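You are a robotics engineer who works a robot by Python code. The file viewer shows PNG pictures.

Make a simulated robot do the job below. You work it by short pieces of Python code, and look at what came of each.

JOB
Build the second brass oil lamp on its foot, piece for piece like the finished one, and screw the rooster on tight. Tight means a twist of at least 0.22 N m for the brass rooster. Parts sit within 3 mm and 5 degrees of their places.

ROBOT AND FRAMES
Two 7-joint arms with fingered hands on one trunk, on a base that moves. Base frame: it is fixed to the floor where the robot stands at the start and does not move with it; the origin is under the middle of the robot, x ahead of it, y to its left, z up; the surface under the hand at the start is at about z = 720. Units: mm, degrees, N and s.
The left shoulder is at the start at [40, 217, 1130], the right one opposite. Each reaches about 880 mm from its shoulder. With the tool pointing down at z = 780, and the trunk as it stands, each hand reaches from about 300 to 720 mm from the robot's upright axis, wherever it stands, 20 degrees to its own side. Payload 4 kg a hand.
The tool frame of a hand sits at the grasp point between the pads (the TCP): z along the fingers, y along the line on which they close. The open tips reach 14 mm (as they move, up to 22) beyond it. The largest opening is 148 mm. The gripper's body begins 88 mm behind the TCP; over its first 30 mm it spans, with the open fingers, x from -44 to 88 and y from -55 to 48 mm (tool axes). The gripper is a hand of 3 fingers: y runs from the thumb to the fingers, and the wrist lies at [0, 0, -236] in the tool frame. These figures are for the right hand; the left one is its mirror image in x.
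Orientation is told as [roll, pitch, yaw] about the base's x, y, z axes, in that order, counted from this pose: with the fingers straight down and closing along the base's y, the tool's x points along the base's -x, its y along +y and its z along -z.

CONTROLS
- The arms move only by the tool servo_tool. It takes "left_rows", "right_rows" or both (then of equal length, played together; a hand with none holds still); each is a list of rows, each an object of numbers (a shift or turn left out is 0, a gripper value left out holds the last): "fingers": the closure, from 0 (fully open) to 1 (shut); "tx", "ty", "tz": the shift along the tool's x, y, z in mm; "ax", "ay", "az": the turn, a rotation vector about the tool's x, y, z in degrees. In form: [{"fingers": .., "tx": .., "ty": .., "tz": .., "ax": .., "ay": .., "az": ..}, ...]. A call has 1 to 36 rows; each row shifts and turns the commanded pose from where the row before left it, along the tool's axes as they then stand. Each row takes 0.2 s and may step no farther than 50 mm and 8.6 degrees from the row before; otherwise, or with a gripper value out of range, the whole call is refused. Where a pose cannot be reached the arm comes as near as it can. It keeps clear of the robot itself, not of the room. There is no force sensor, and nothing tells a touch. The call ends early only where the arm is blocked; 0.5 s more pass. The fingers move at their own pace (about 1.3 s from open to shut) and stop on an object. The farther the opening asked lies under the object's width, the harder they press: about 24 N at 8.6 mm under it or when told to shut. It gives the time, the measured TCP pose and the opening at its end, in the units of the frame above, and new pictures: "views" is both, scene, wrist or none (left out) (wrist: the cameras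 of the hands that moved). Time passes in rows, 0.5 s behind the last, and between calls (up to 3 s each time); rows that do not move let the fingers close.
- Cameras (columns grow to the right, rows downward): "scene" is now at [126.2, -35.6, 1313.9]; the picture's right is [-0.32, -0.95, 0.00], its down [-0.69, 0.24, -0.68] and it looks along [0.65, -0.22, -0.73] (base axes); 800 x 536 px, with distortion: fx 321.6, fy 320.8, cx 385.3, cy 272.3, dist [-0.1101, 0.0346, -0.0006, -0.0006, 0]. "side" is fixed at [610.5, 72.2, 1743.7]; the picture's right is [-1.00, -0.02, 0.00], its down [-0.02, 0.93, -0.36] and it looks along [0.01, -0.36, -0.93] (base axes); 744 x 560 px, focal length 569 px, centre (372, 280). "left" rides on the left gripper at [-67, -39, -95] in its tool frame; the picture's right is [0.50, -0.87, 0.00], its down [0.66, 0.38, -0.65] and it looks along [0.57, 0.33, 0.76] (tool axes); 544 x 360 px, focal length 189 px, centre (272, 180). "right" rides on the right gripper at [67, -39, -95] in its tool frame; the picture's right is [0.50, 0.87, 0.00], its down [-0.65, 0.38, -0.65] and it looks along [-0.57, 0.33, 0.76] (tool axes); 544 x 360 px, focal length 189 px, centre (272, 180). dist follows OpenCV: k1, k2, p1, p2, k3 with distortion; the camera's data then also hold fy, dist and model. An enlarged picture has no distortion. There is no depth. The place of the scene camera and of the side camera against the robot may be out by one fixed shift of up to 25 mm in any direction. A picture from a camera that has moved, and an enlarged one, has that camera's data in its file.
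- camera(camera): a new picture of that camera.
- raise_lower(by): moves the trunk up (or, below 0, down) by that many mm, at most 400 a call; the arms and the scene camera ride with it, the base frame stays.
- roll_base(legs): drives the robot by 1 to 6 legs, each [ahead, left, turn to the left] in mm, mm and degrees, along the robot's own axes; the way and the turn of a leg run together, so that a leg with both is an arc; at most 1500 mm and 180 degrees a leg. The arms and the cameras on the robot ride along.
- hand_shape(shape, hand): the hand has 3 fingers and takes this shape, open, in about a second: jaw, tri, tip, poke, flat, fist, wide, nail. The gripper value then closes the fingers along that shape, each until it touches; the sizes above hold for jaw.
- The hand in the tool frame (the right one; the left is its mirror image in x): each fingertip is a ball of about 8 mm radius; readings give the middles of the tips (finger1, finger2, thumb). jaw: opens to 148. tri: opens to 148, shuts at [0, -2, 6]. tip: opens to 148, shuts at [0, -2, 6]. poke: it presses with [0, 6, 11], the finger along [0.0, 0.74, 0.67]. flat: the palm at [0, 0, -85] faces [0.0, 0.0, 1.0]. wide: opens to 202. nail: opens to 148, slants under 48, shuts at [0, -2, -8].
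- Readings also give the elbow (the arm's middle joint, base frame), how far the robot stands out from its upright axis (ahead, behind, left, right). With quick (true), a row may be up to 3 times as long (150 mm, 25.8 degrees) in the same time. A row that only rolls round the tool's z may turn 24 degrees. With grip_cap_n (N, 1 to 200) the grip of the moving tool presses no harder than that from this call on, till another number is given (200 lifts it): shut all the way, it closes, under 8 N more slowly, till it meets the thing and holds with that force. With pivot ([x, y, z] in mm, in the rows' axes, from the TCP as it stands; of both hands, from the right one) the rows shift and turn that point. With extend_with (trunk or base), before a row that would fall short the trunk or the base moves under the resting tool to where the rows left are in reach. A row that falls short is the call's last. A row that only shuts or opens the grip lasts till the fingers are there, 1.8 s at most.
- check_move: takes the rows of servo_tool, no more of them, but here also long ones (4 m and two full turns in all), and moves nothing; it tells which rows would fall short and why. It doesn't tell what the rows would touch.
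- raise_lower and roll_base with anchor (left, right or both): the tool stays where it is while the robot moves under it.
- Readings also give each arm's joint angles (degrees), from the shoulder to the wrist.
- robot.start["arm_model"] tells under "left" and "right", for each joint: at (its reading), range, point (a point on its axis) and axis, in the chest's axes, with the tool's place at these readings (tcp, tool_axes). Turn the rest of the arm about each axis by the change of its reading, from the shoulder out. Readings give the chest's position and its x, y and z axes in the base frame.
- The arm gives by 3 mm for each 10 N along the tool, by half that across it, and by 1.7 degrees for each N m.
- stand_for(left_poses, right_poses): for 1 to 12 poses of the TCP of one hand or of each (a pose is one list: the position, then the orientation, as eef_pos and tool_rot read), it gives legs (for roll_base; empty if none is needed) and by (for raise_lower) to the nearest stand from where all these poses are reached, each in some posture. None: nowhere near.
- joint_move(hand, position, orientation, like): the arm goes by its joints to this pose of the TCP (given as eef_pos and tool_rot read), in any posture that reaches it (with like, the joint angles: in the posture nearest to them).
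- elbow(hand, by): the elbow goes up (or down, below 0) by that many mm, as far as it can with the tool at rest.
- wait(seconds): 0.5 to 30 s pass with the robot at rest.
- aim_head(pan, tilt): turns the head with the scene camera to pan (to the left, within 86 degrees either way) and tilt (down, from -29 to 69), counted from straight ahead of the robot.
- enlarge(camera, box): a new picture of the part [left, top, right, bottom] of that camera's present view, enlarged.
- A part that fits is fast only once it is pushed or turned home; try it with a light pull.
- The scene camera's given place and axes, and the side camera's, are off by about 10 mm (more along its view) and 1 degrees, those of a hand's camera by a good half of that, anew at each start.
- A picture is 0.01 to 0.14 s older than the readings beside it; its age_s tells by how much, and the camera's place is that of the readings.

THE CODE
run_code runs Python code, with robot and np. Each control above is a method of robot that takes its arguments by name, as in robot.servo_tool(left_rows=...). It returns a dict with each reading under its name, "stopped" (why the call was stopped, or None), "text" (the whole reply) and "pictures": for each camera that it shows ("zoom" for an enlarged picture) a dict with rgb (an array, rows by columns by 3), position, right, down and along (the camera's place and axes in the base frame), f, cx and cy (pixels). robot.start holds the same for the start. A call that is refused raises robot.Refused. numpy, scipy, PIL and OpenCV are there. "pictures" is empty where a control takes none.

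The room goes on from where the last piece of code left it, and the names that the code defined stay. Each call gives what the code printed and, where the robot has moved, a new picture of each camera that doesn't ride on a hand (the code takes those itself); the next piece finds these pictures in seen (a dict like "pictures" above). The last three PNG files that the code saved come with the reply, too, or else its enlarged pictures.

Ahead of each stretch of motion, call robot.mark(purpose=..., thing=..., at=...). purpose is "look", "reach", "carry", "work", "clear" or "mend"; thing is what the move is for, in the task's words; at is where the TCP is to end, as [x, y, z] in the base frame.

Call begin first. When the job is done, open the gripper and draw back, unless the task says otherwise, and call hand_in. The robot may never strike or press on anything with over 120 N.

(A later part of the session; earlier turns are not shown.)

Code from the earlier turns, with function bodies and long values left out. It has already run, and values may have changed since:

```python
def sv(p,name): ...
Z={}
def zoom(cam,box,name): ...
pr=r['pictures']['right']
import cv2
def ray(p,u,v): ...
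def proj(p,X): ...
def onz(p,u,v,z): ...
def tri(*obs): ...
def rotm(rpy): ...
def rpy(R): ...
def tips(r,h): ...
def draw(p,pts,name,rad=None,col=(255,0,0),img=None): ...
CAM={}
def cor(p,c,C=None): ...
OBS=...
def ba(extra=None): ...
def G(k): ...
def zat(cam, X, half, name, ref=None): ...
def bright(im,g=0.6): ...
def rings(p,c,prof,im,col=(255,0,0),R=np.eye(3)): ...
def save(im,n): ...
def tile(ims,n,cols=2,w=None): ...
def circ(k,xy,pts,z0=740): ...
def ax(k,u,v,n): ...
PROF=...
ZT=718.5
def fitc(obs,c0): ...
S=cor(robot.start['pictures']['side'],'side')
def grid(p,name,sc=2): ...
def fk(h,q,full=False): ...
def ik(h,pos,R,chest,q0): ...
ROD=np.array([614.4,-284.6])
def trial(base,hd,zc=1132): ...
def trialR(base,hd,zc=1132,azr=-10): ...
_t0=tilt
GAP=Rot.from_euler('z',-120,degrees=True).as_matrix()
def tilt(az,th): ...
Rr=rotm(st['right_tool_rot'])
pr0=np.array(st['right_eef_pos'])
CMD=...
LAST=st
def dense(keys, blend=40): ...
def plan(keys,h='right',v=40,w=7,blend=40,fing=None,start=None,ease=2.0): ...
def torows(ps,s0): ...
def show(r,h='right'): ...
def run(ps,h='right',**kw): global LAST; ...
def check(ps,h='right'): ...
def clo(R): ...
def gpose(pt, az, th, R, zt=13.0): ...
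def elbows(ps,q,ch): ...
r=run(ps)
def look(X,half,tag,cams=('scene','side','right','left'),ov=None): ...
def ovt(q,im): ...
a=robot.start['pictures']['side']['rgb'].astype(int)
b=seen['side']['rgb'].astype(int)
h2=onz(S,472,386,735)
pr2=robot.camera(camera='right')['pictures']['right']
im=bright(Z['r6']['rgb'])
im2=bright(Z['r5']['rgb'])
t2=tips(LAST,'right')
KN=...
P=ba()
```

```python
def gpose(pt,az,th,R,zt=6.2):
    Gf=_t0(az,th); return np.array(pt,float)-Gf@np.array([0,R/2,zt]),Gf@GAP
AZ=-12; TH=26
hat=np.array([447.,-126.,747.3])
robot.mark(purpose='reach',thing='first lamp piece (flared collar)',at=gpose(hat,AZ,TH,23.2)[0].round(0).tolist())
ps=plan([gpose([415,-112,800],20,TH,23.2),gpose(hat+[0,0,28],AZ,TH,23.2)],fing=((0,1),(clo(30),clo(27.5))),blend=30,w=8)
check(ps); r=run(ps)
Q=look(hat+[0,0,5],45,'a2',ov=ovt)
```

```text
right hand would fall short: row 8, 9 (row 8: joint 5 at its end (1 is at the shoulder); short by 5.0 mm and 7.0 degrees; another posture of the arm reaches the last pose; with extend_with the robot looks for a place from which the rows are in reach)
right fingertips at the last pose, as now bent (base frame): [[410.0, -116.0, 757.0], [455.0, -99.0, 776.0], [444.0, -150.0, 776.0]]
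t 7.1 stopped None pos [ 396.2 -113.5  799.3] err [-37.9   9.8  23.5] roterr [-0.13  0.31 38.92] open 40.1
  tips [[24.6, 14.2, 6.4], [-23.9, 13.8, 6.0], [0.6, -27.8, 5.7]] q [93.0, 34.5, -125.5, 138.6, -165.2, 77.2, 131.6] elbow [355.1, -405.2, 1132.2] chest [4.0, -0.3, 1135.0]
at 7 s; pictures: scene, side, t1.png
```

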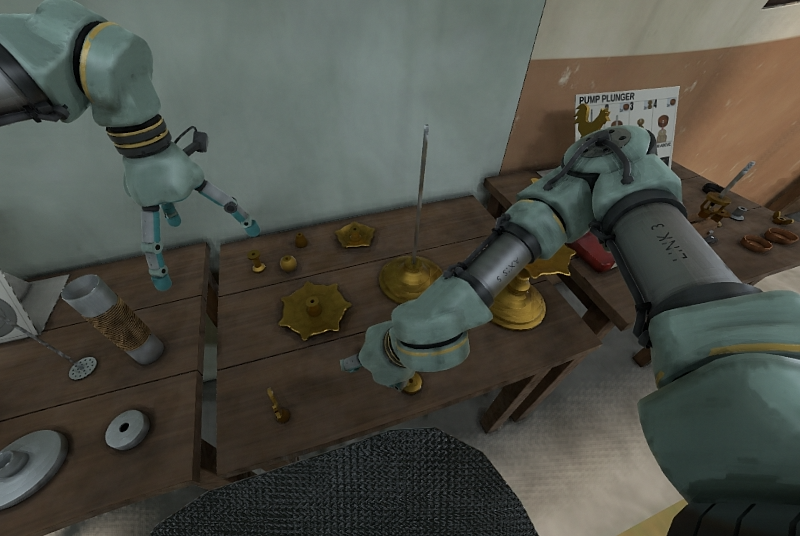

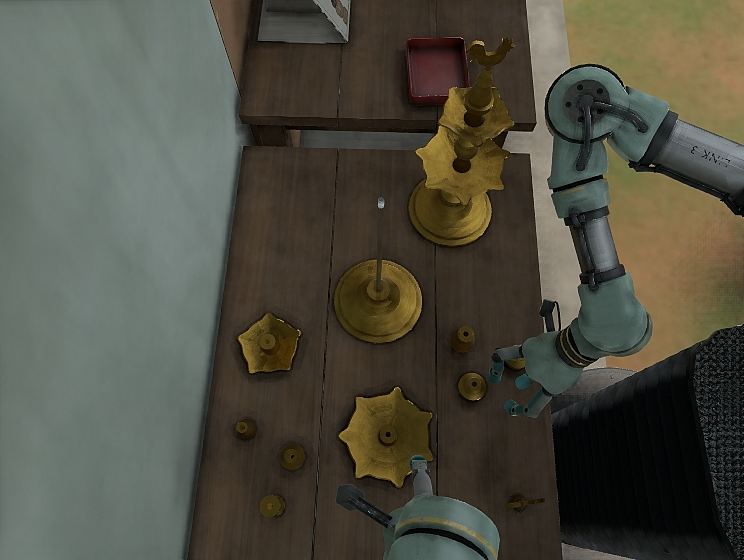

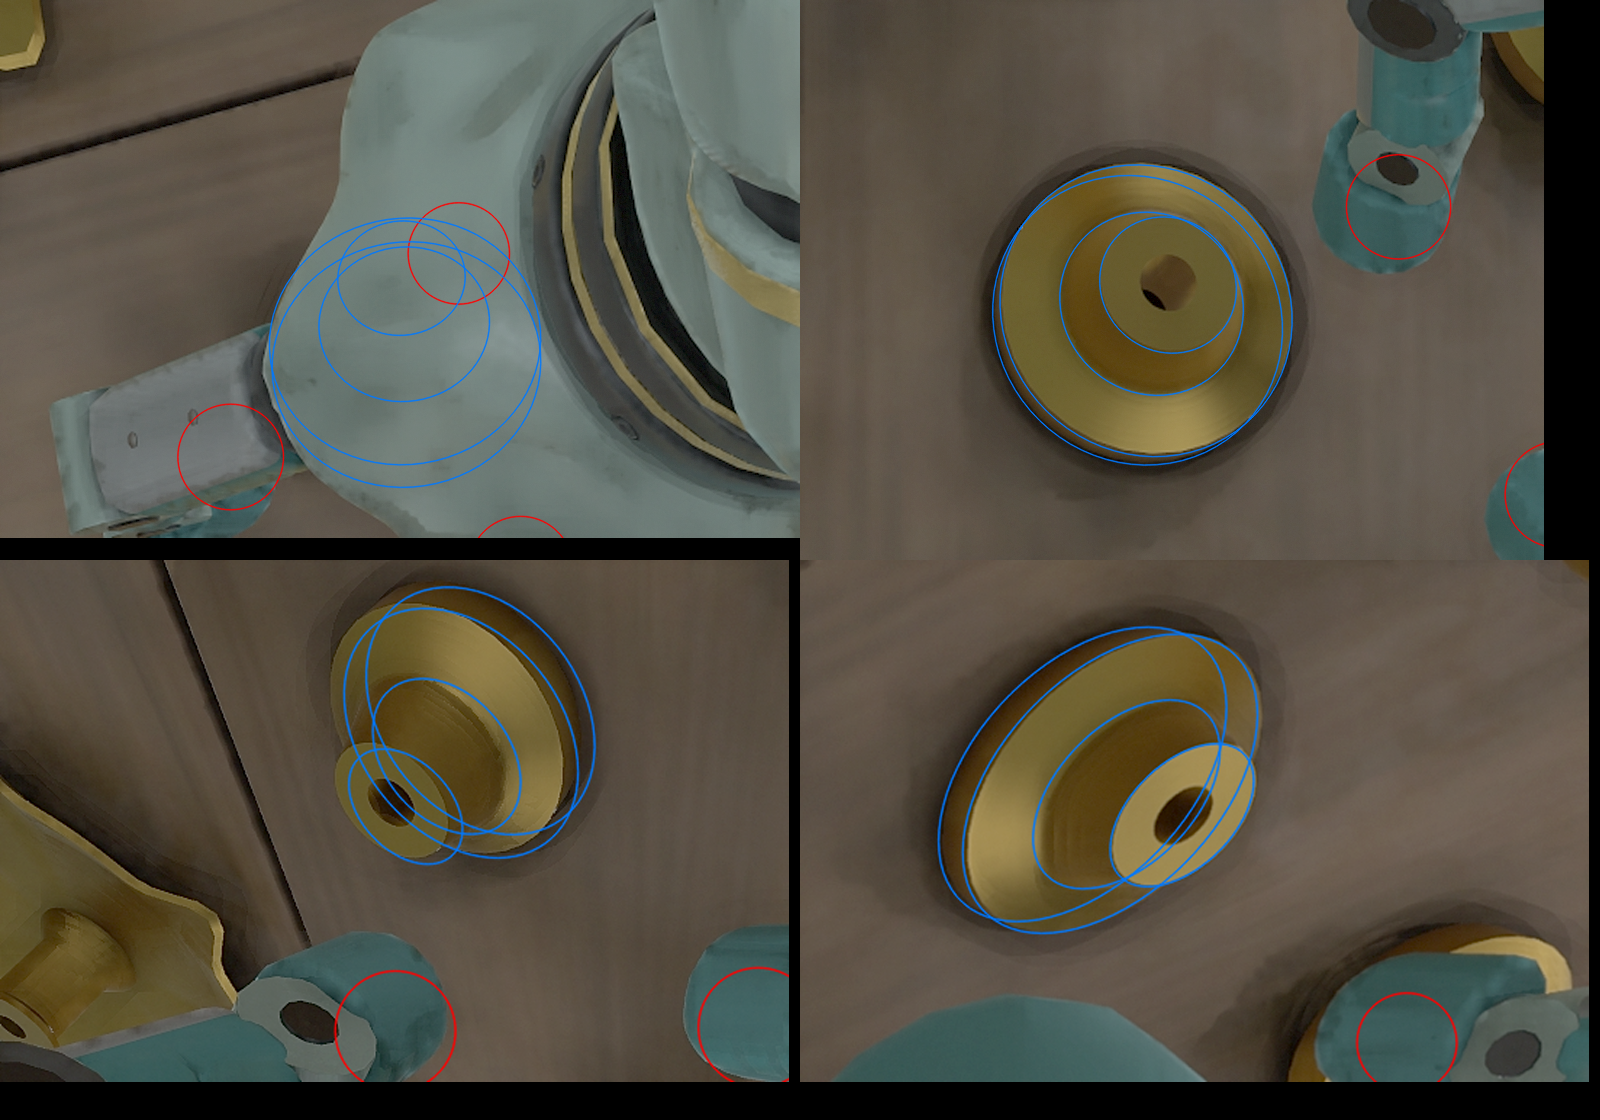

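```python
print(r['text'][:600])
c=robot.camera(camera='right'); print(c['text']); print(c.keys())
print(robot.check_move(right_rows=[{'tx':0}])['text']); print(tips(LAST,'right').round(1))
pc=c['pictures']['right']; print(pc['position'], np.array(LAST['right_eef_pos'])+rotm(LAST['right_tool_rot'])@[67,-39,-95])
```

```text
time: 7.1
left_eef_pos: [566.3, 103.5, 1005.4]
left_tool_rot: [0.0, 0.2, 0.0]
left_opening: 147.7
left_shape: jaw
left_fingertips: [[-71.1, 41.5, 5.9], [71.2, 41.3, 6.3], [-0.4, -82.5, 6.1]]
left_joint angles: [106.3, 20.3, -98.6, 76.4, -110.5, 110.8, -70.9]
left_elbow: [382.0, 315.4, 1227.3]
right_eef_pos: [396.2, -113.5, 799.3]
right_tool_rot: [-13.6, -22.0, 59.6]
right_opening: 40.1
right_shape: jaw
right_fingertips: [[24.6, 14.2, 6.4], [-23.9, 13.8, 6.0], [0.6, -27.8, 5.7]]
right_joint angles: [93.0, 34.5, -125.5, 138.6, -165.2, 77.2, 131.6]
right_elbow: [355.1, -405.2, 1132.2]
right hand 
taken
dict_keys(['stopped', 'text', 'taken', 'pictures'])
every row is in reach
right fingertips at the last pose, as now bent (base frame): [[376.0, -123.0, 781.0], [399.0, -84.0, 799.0], [421.0, -128.0, 799.0]]
[[ 375.9 -123.9  781.2]
 [ 398.8  -85.4  799.8]
 [ 420.2 -128.7  800. ]]
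[ 359.5 -208.3  865.8] [ 358.95010959 -207.7556037   868.31685907]
at 7 s; pictures: scene, side
```

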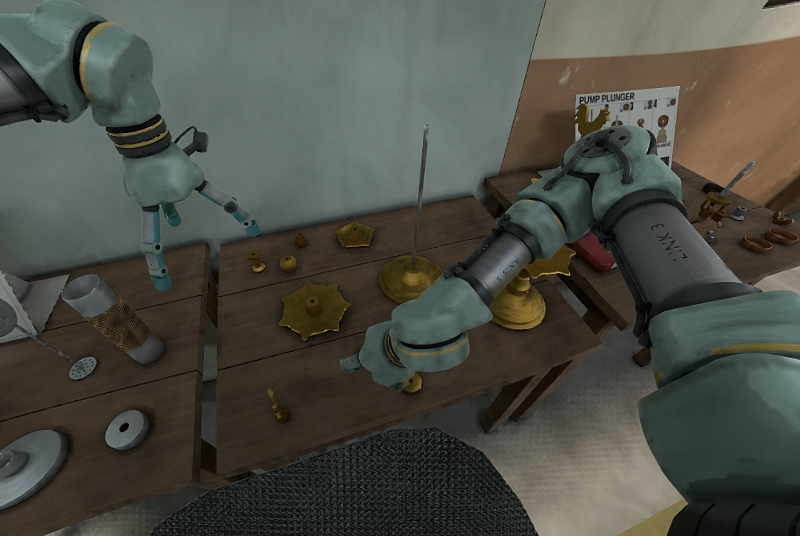

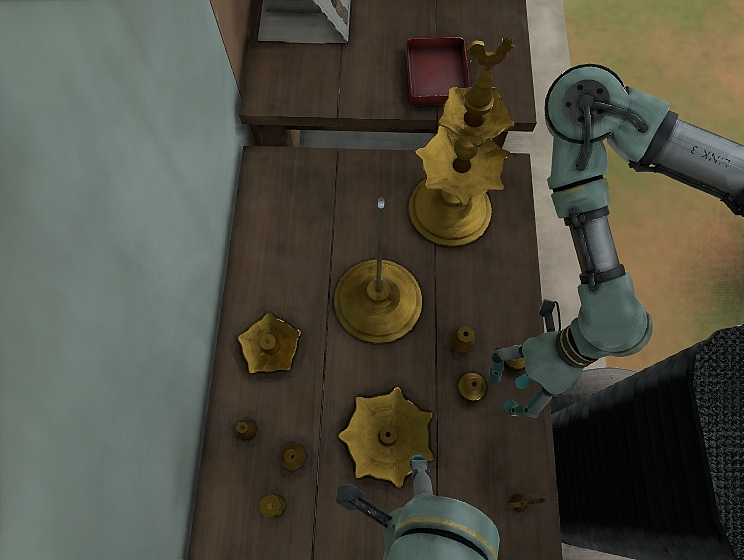

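```python
print(r['text'][590:1100])
def camR(p):
    A=np.stack([p['right'],p['down'],p['along']],1); u,_,vt=np.linalg.svd(A); return u@vt
MR=Rr.T@camR(pr); MP=Rr.T@(pr['position']-pr0); print(MP.round(2))
def now():
    p=robot.camera(camera='right')['pictures']['right']; R=camR(p)@MR.T; return p['position']-R@MP,R
pn,Rn=now(); print(pn.round(1),rpy(Rn).round(2))
# the commanded pose, from where check_move puts the fingertips after long turns
import re
def cmdtips(rows):
    t=robot.check_move(right_rows=rows)['text']; return np.array(eval(re.search(r'frame\): (\[\[.*\]\])',t).group(1)))
print(cmdtips([{'tx':0}])); print((pn+np.array(LAST['right_fingertips'])@Rn.T).round(1))
CMD['right']=[pn,Rn]
def ok(ps,h='right',quiet=False):
    if len(ps)>36: ps=[ps[i] for i in np.linspace(0,len(ps)-1,36).astype(int)]
    t=robot.check_move(**{h+'_rows':torows(ps,CMD[h])})['text']; good=t.startswith('every row')
    if not good or not quiet: print(t.split('\n')[0])
    return good
for az in (35,45,55):
    ps=plan([gpose(hat+[0,0,28],az,TH,23.2),gpose(hat,az,TH,23.2)]); print(az); ok(ps)
    elbows(ps[-1:],np.array(LAST['right_joint angles']),(np.array(LAST['chest position']),0))
```

```text
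ight hand out of reach, approached as far as the arm can: row 8 (row 8: joint 5 at its end (1 is at the shoulder); short by 6.0 mm and 7.0 degrees)
right joints allow a turn about the tool's z of: [50.0, -310.0]
trunk travel left (down, up): [-300.0, 206.0]
robot x, y, heading: [-0.2, 1.1, 0.2]
stands out: [661.0, 276.0, 387.0, 480.0]
chest position: [4.0, -0.3, 1135.0]
chest axes: [[1.0, -0.0001, -0.0035], [0.0001, 1.0, 0.0005], [0.0035, -0.0005, 1.0]]
head pan, tilt: [-18.9, 46.6]
[ 67.03 -37.58 -93.38]
[ 397.3 -115.3  798.4] [-13.79 -21.92  59.71]
[[ 376. -123.  781.]
 [ 399.  -84.  799.]
 [ 421. -128.  799.]]
[[ 377.  -125.7  780.3]
 [ 399.9  -87.2  798.8]
 [ 421.3 -130.4  799.2]]
35
every row is in reach
[ 436. -134.  748.] 0.0 [  90.   38. -129.  125. -160.   57.  122.] [ 341. -425. 1115.]
[ 436. -134.  748.] 0.0 [  90.   38. -129.  125. -160.   57.  122.] [ 341. -425. 1115.]
45
every row is in reach
[ 438. -135.  748.] 0.0 [  93.   39. -134.  123. -155.   46.  114.] [ 340. -427. 1131.]
[ 438. -135.  748.] 0.0 [  93.   39. -134.  123. -155.   46.  114.] [ 340. -427. 1131.]
55
every row is in reach
[ 439. -137.  748.] 0.0 [  99.   36. -142.  120. -150.   32.  111.] [ 347. -414. 1159.]
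[ 439. -137.  748.] 0.0 [  99.   36. -142.  120. -150.   32.  111.] [ 347. -414. 1159.]
at 7 s; pictures: scene, side
```

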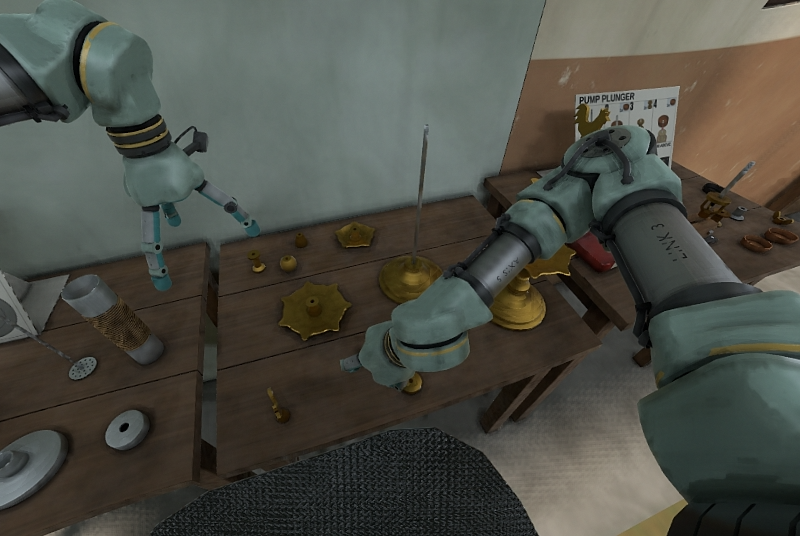

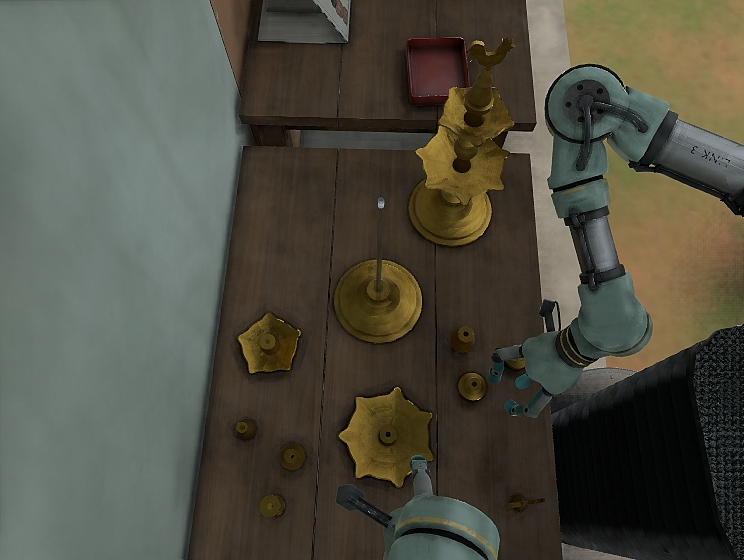

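```python
CMD['right']=[np.array([396.6,-112.8,798.8]),rotm(LAST['right_tool_rot'])]
def go(ps,h='right',**kw):
    if ok(ps,h,quiet=True): return run(ps,h,**kw)
    print('NOT RUN')
ps=plan([gpose(hat+[0,0,34],40,TH,23.2)],v=25,w=6)
r=go(ps)
Q=look(hat+[0,0,5],45,'a3',ov=ovt)
```

```text
t 8.7 stopped None pos [ 436.9 -134.8  781.6] err [-0.  -0.4 -0.2] roterr [-0.19 -0.23 -0.23] open 40.0
  tips [[24.6, 14.2, 6.4], [-23.9, 13.8, 6.0], [0.6, -27.8, 5.7]] q [91.4, 42.9, -123.5, 128.4, -152.9, 58.7, 108.9] elbow [326.9, -448.3, 1123.7] chest [4.6, -0.2, 1133.6]
at 9 s; pictures: scene, side, t1.png
```

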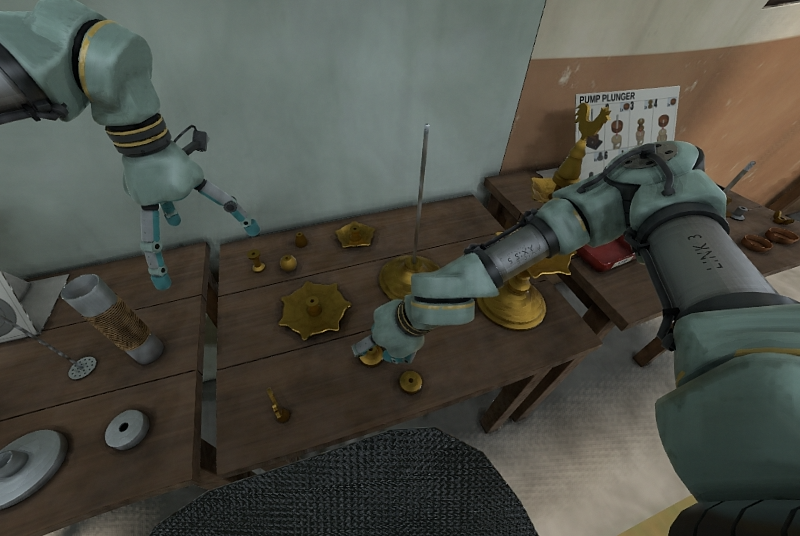

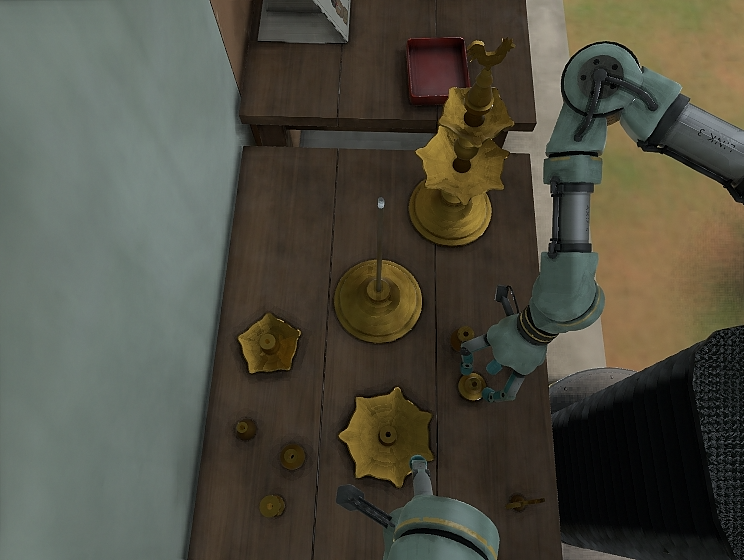

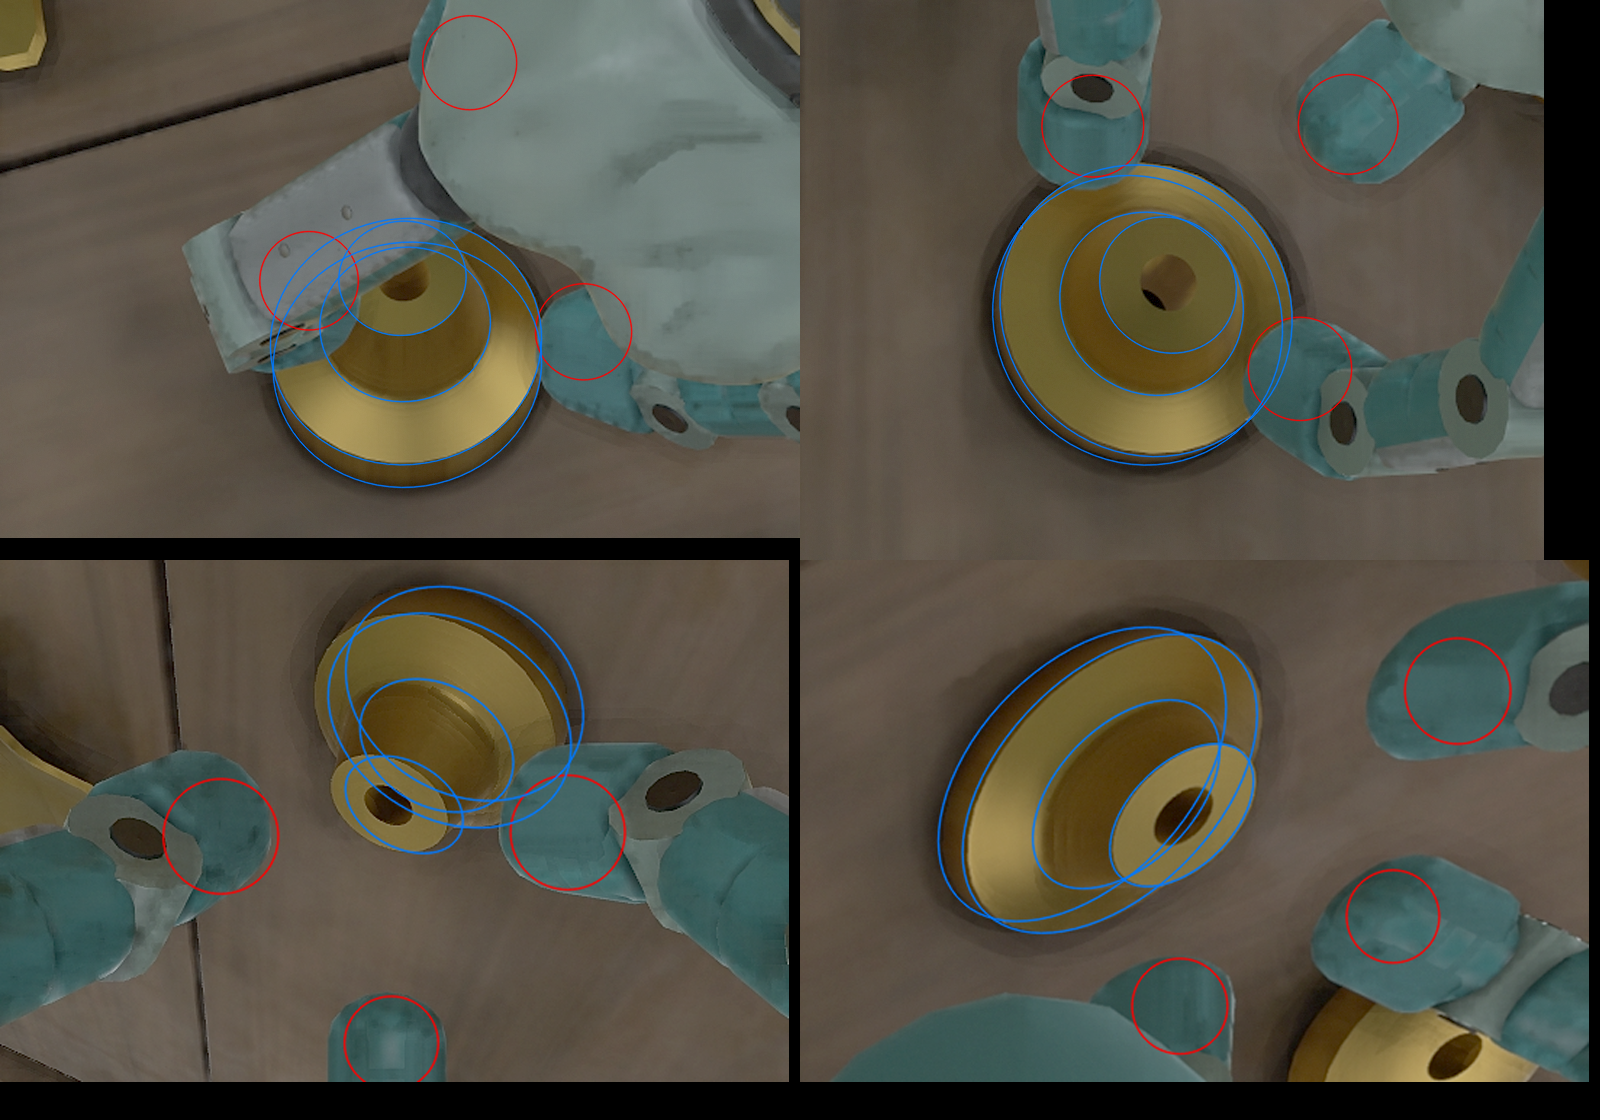

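```python
hat=np.array([447.3,-126.3,747.5])
ps=plan([gpose(hat,40,TH,23.2)],v=12)
p,R,_=ps[-1]; ps+= [(p,R,None),(p,R,clo(21))]
r=go(ps)
Q=look(hat+[0,0,-10],40,'a4',ov=ovt)
```

```text
t 11.4 stopped None pos [ 435.3 -134.2  749.2] err [-1.9  0.5  1.2] roterr [ 0.03 -0.2  -0.09] open 26.9
  tips [[9.3, 4.7, 1.3], [-14.7, 10.1, 4.5], [-0.3, -20.2, 5.6]] q [85.7, 42.3, -122.8, 125.3, -157.4, 57.8, 109.6] elbow [327.5, -441.4, 1090.5] chest [4.4, -0.2, 1133.6]
at 11 s; pictures: scene, side, t1.png
```

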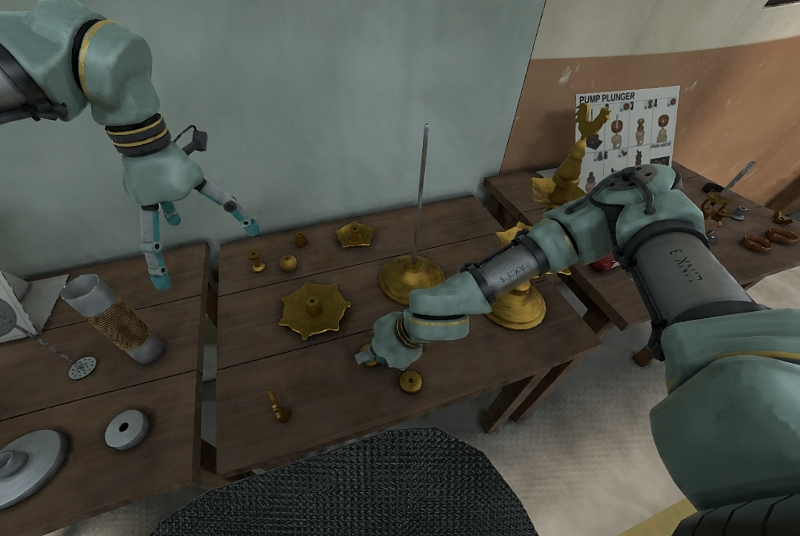

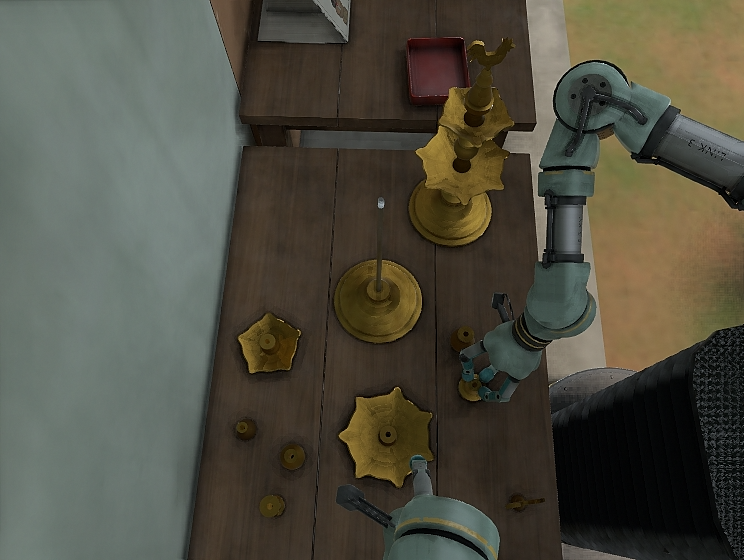

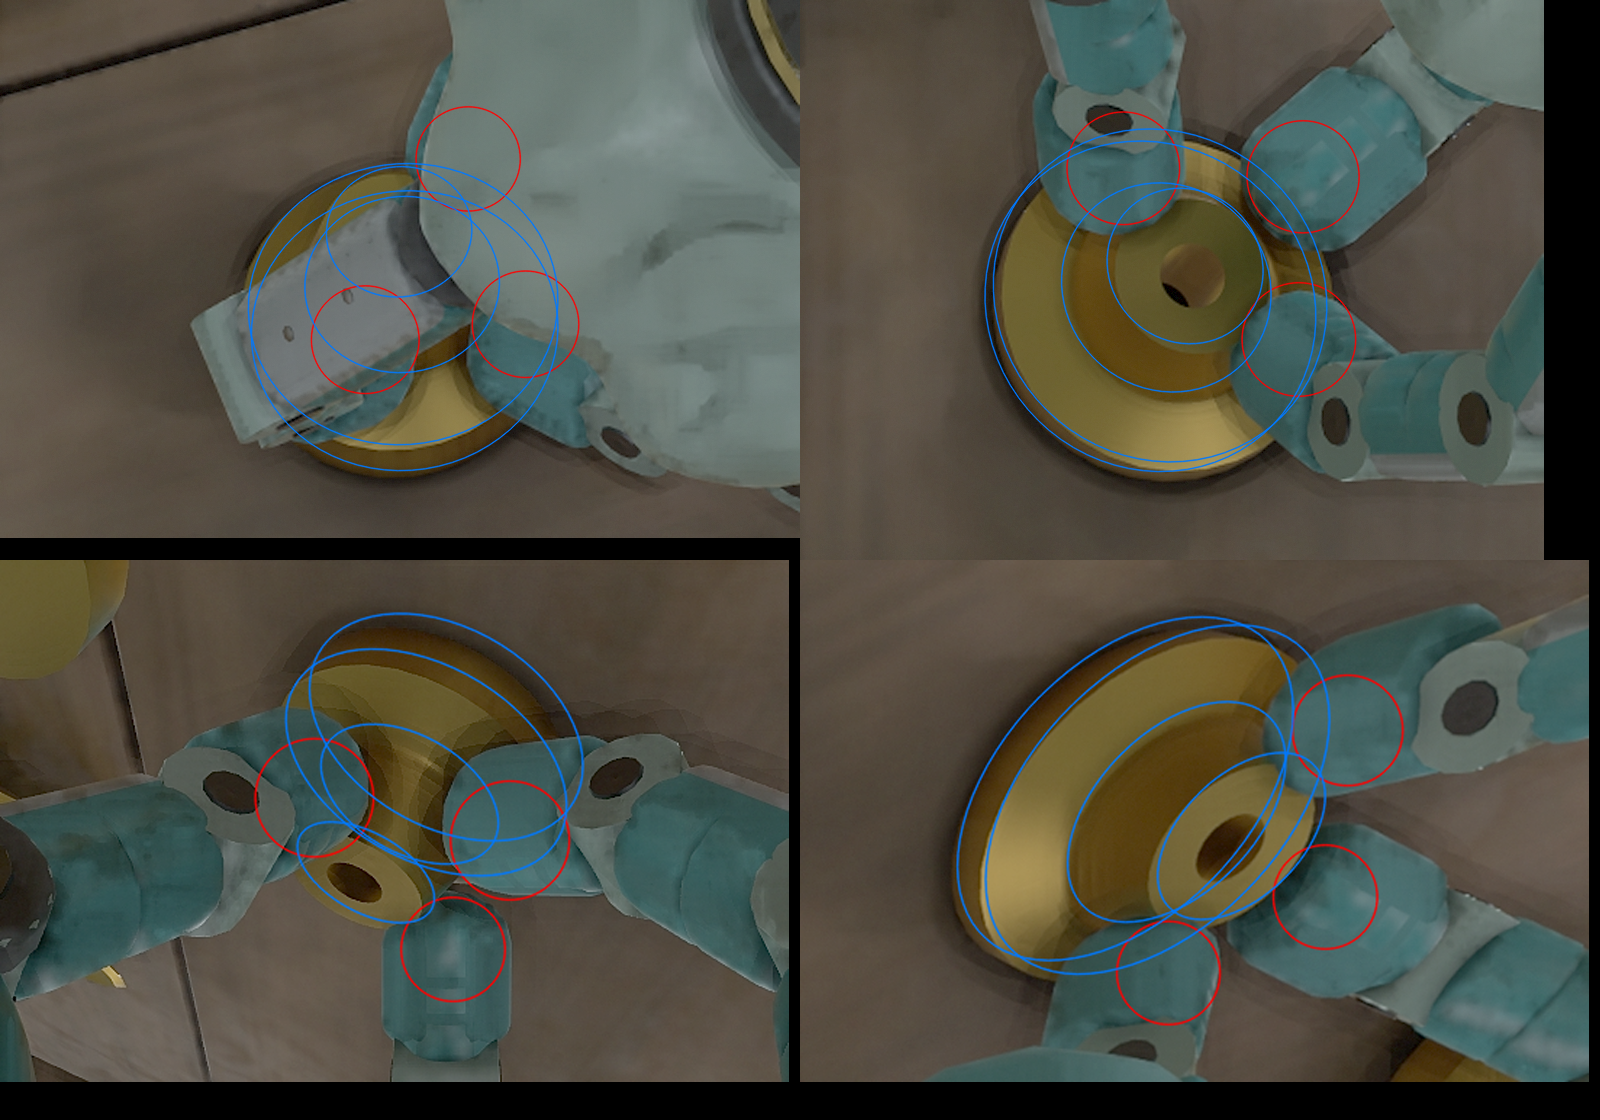

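```python
Gf=_t0(40,0)
hc=tri((G('a4_side'),392,276),(G('a4_left'),430/1.45,286/1.45),(G('a4_right'),354/1.45,322/1.45)); print(hc)
tw=tips(LAST,'right'); tc=CMD['right'][0]+np.array(LAST['right_fingertips'])@CMD['right'][1].T
for t in (tw,tc): print(((t-hc[0])@Gf*[1,1,-1]).round(1), np.linalg.norm((t-hc[0])[:,:2],axis=1).round(1))
print(LAST['text'][:1500])
tile([bright(Z['a4_'+c]['rgb']) for c in ('side','right')],'t1.png')
```

```text
(array([ 447.4, -124.6,  749.6]), [0.9, 0.2, 1.0])
[[ -0.2 -24.2  -6.2]
 [ 16.5  -6.5  -1.1]
 [-16.9  -3.7  -0.8]] [24.2 17.8 17.3]
[[ -1.8 -23.1  -7.3]
 [ 14.9  -5.4  -2.3]
 [-18.6  -2.5  -2.1]] [23.2 15.8 18.8]
time: 11.4
left_eef_pos: [566.4, 103.6, 1005.6]
left_tool_rot: [-0.1, 0.2, 0.0]
left_opening: 147.7
left_shape: jaw
left_fingertips: [[-71.1, 41.5, 5.9], [71.2, 41.3, 6.3], [-0.4, -82.5, 6.1]]
left_joint angles: [106.5, 20.3, -98.6, 76.3, -110.5, 111.0, -71.0]
left_elbow: [380.5, 315.5, 1227.0]
right_eef_pos: [435.3, -134.2, 749.2]
right_tool_rot: [-13.9, -22.4, 72.7]
right_opening: 26.9
right_shape: jaw
right_fingertips: [[9.3, 4.7, 1.3], [-14.7, 10.1, 4.5], [-0.3, -20.2, 5.6]]
right_joint angles: [85.7, 42.3, -122.8, 125.3, -157.4, 57.8, 109.6]
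right_elbow: [327.5, -441.4, 1090.5]
right joints allow a turn about the tool's z of: [110.0, -310.0]
trunk travel left (down, up): [-300.0, 206.0]
robot x, y, heading: [-0.2, 1.1, 0.2]
stands out: [661.0, 276.0, 387.0, 520.0]
chest position: [4.4, -0.2, 1133.6]
chest axes: [[1.0, 0.0, -0.0033], [0.0, 1.0, 0.0005], [0.0033, -0.0005, 1.0]]
head pan, tilt: [-18.9, 46.6]
at 11 s; pictures: t1.png
```

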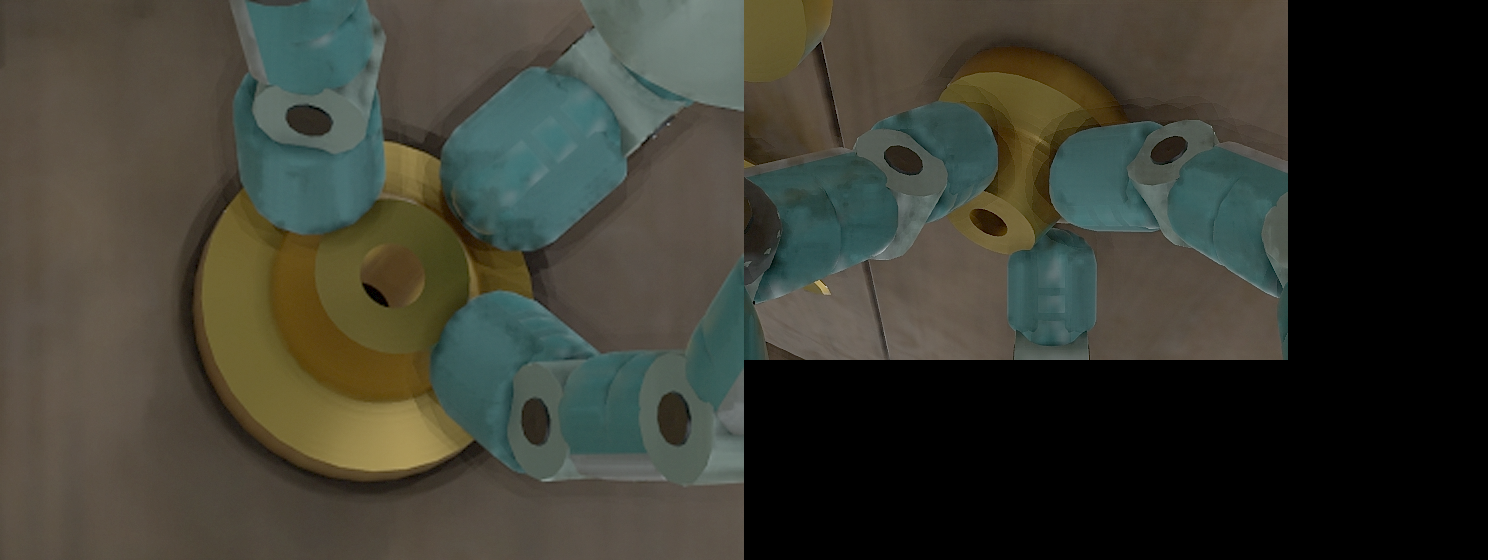

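```python
robot.mark(purpose='carry',thing='first lamp piece (flared collar)',at=gpose([*ROD,808],AZ,TH,23.2)[0].round(0).tolist())
p,R=CMD['right']; r=go(plan([(p+[0,0,20],R)],v=8))
def ovh(c,prof,R=np.eye(3)):
    def f(q,im): rings(q,c,prof,im,(0,120,255),R)
    return f
Q=look(hat+[0,0,10],40,'a5',ov=ovh([447.4,-124.6,749.4-30+20],PROF['hat']))
```

```text
t 12.9 stopped None pos [ 438.2 -134.2  766.4] err [ 1.   0.5 -1.6] roterr [-0.06 -0.17 -0.09] open 26.3
  tips [[18.0, 10.3, 6.3], [-18.5, 10.6, 5.9], [0.0, -20.8, 5.8]] q [88.7, 42.5, -122.9, 126.9, -154.7, 58.5, 108.9] elbow [325.1, -446.0, 1110.2] chest [4.2, -0.2, 1134.1]
at 13 s; pictures: scene, side, t1.png
```

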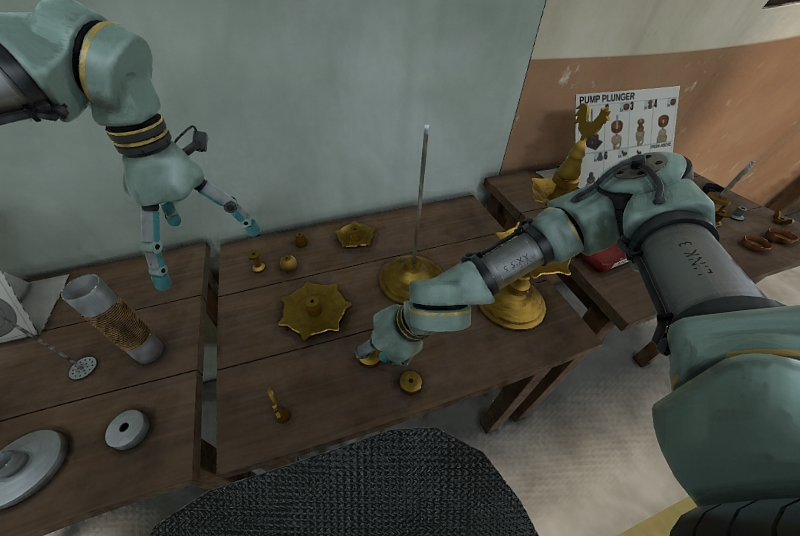

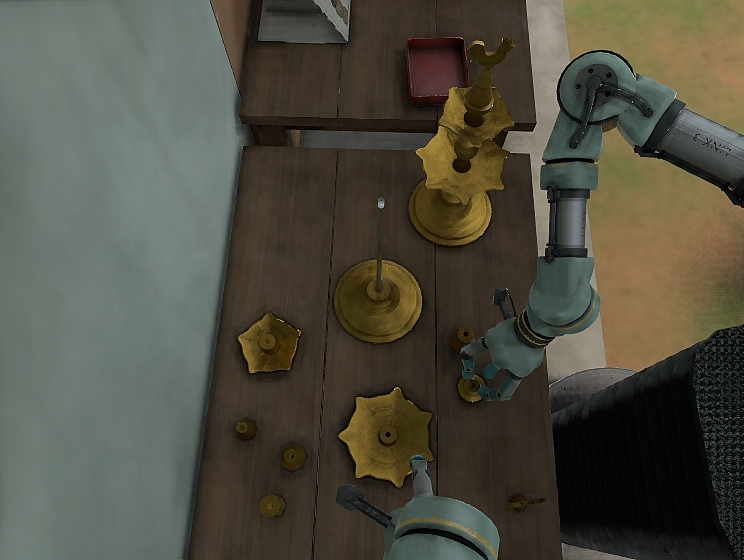

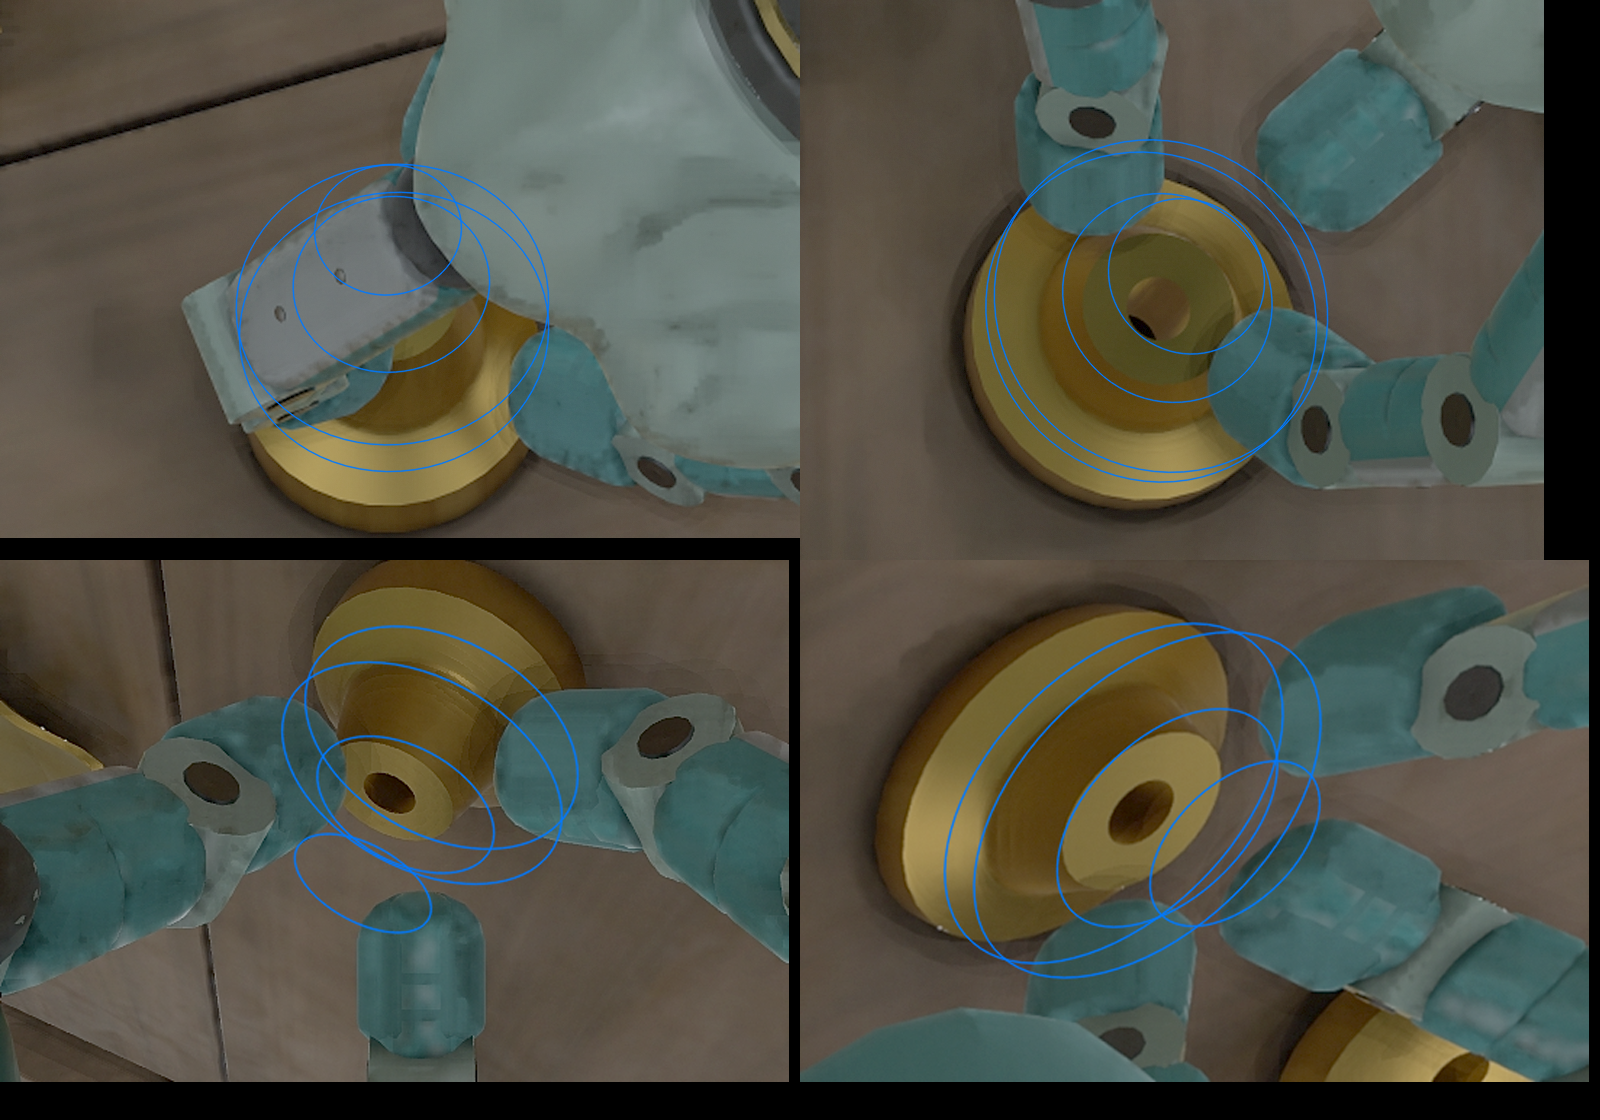

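```python
tc=CMD['right'][0]+np.array(LAST['right_fingertips'])@CMD['right'][1].T
def ov2(q,im):
    draw(q,tc,None,8,img=im); draw(q,tc,None,None,img=im)
Q=look(tc.mean(0)+[0,0,-8],34,'a6',ov=ov2)
print(tc.round(1))
```

```text
[[ 425.1 -145.   753.2]
 [ 434.7 -112.8  767.4]
 [ 457.9 -140.9  767.3]]
at 13 s; pictures: t1.png
```

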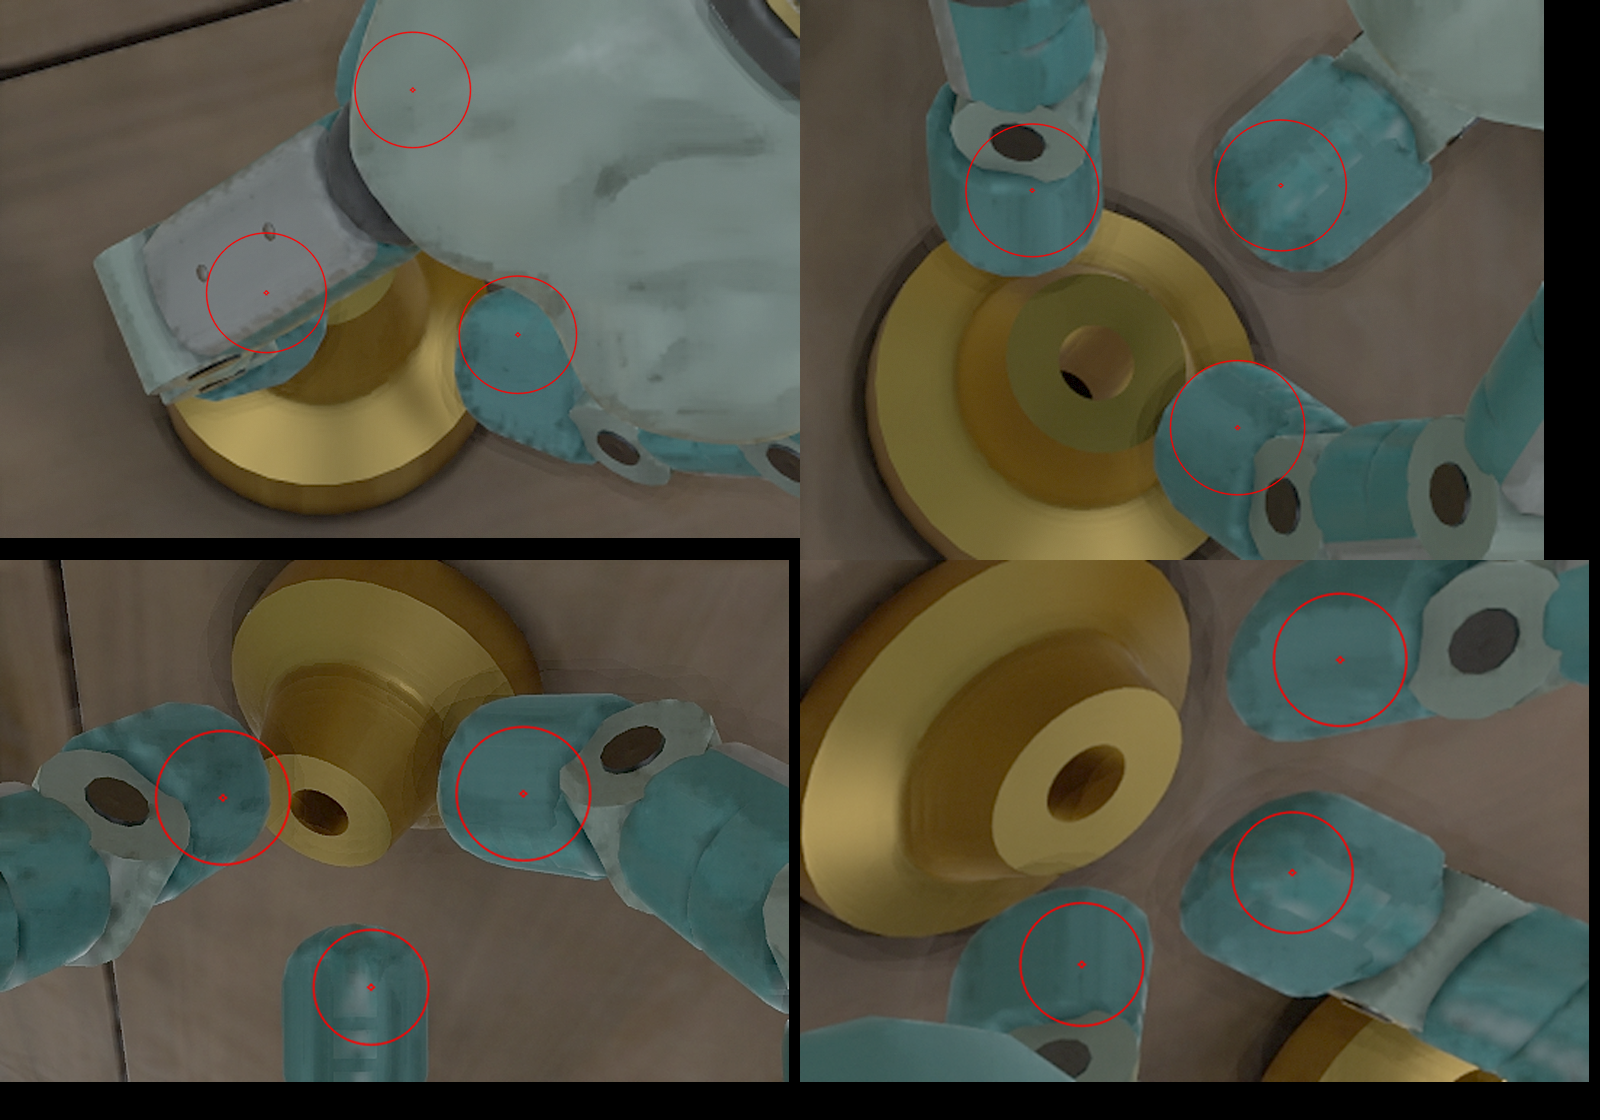

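```python
hc=tri((G('a6_side'),297,362),(G('a6_left'),286/1.45,224/1.45),(G('a6_right'),320/1.45,252/1.45)); print(hc)
hxy=onz(G('a6_side'),297,362,749.4)[:2]; print(hxy)
hat=np.array([*(hxy+[-0.8,-0.8]),743.3]); gp=gpose(hat,40,TH,21.6)
robot.mark(purpose='mend',thing='first lamp piece (flared collar)',at=gp[0].round(0).tolist())
ps=plan([gpose(hat+[0,0,16],40,TH,21.6),gp],v=[5,8],fing=clo(26.5),blend=3)
r=go(ps)
def ovt2(q,im): draw(q,tips(LAST,'right'),None,8,img=im)
Q=look(hat+[0,0,-8],36,'a7',ov=ovt2)
```

```text
(array([ 449.3, -123.4,  750.8]), [1.1, 0.5, 1.4])
[ 447.88966596 -123.69776836]
t 14.5 stopped None pos [ 437.9 -130.6  743.8] err [ 0.3  1.9 -0.3] roterr [-0.19 -0.23 -0.03] open 37.8
  tips [[22.8, 13.1, 6.0], [-22.9, 13.0, 5.3], [0.1, -27.1, 5.9]] q [84.8, 41.8, -122.3, 124.4, -157.6, 57.9, 109.4] elbow [329.6, -441.2, 1091.8] chest [4.0, -0.1, 1134.1]
at 14 s; pictures: scene, side, t1.png
```

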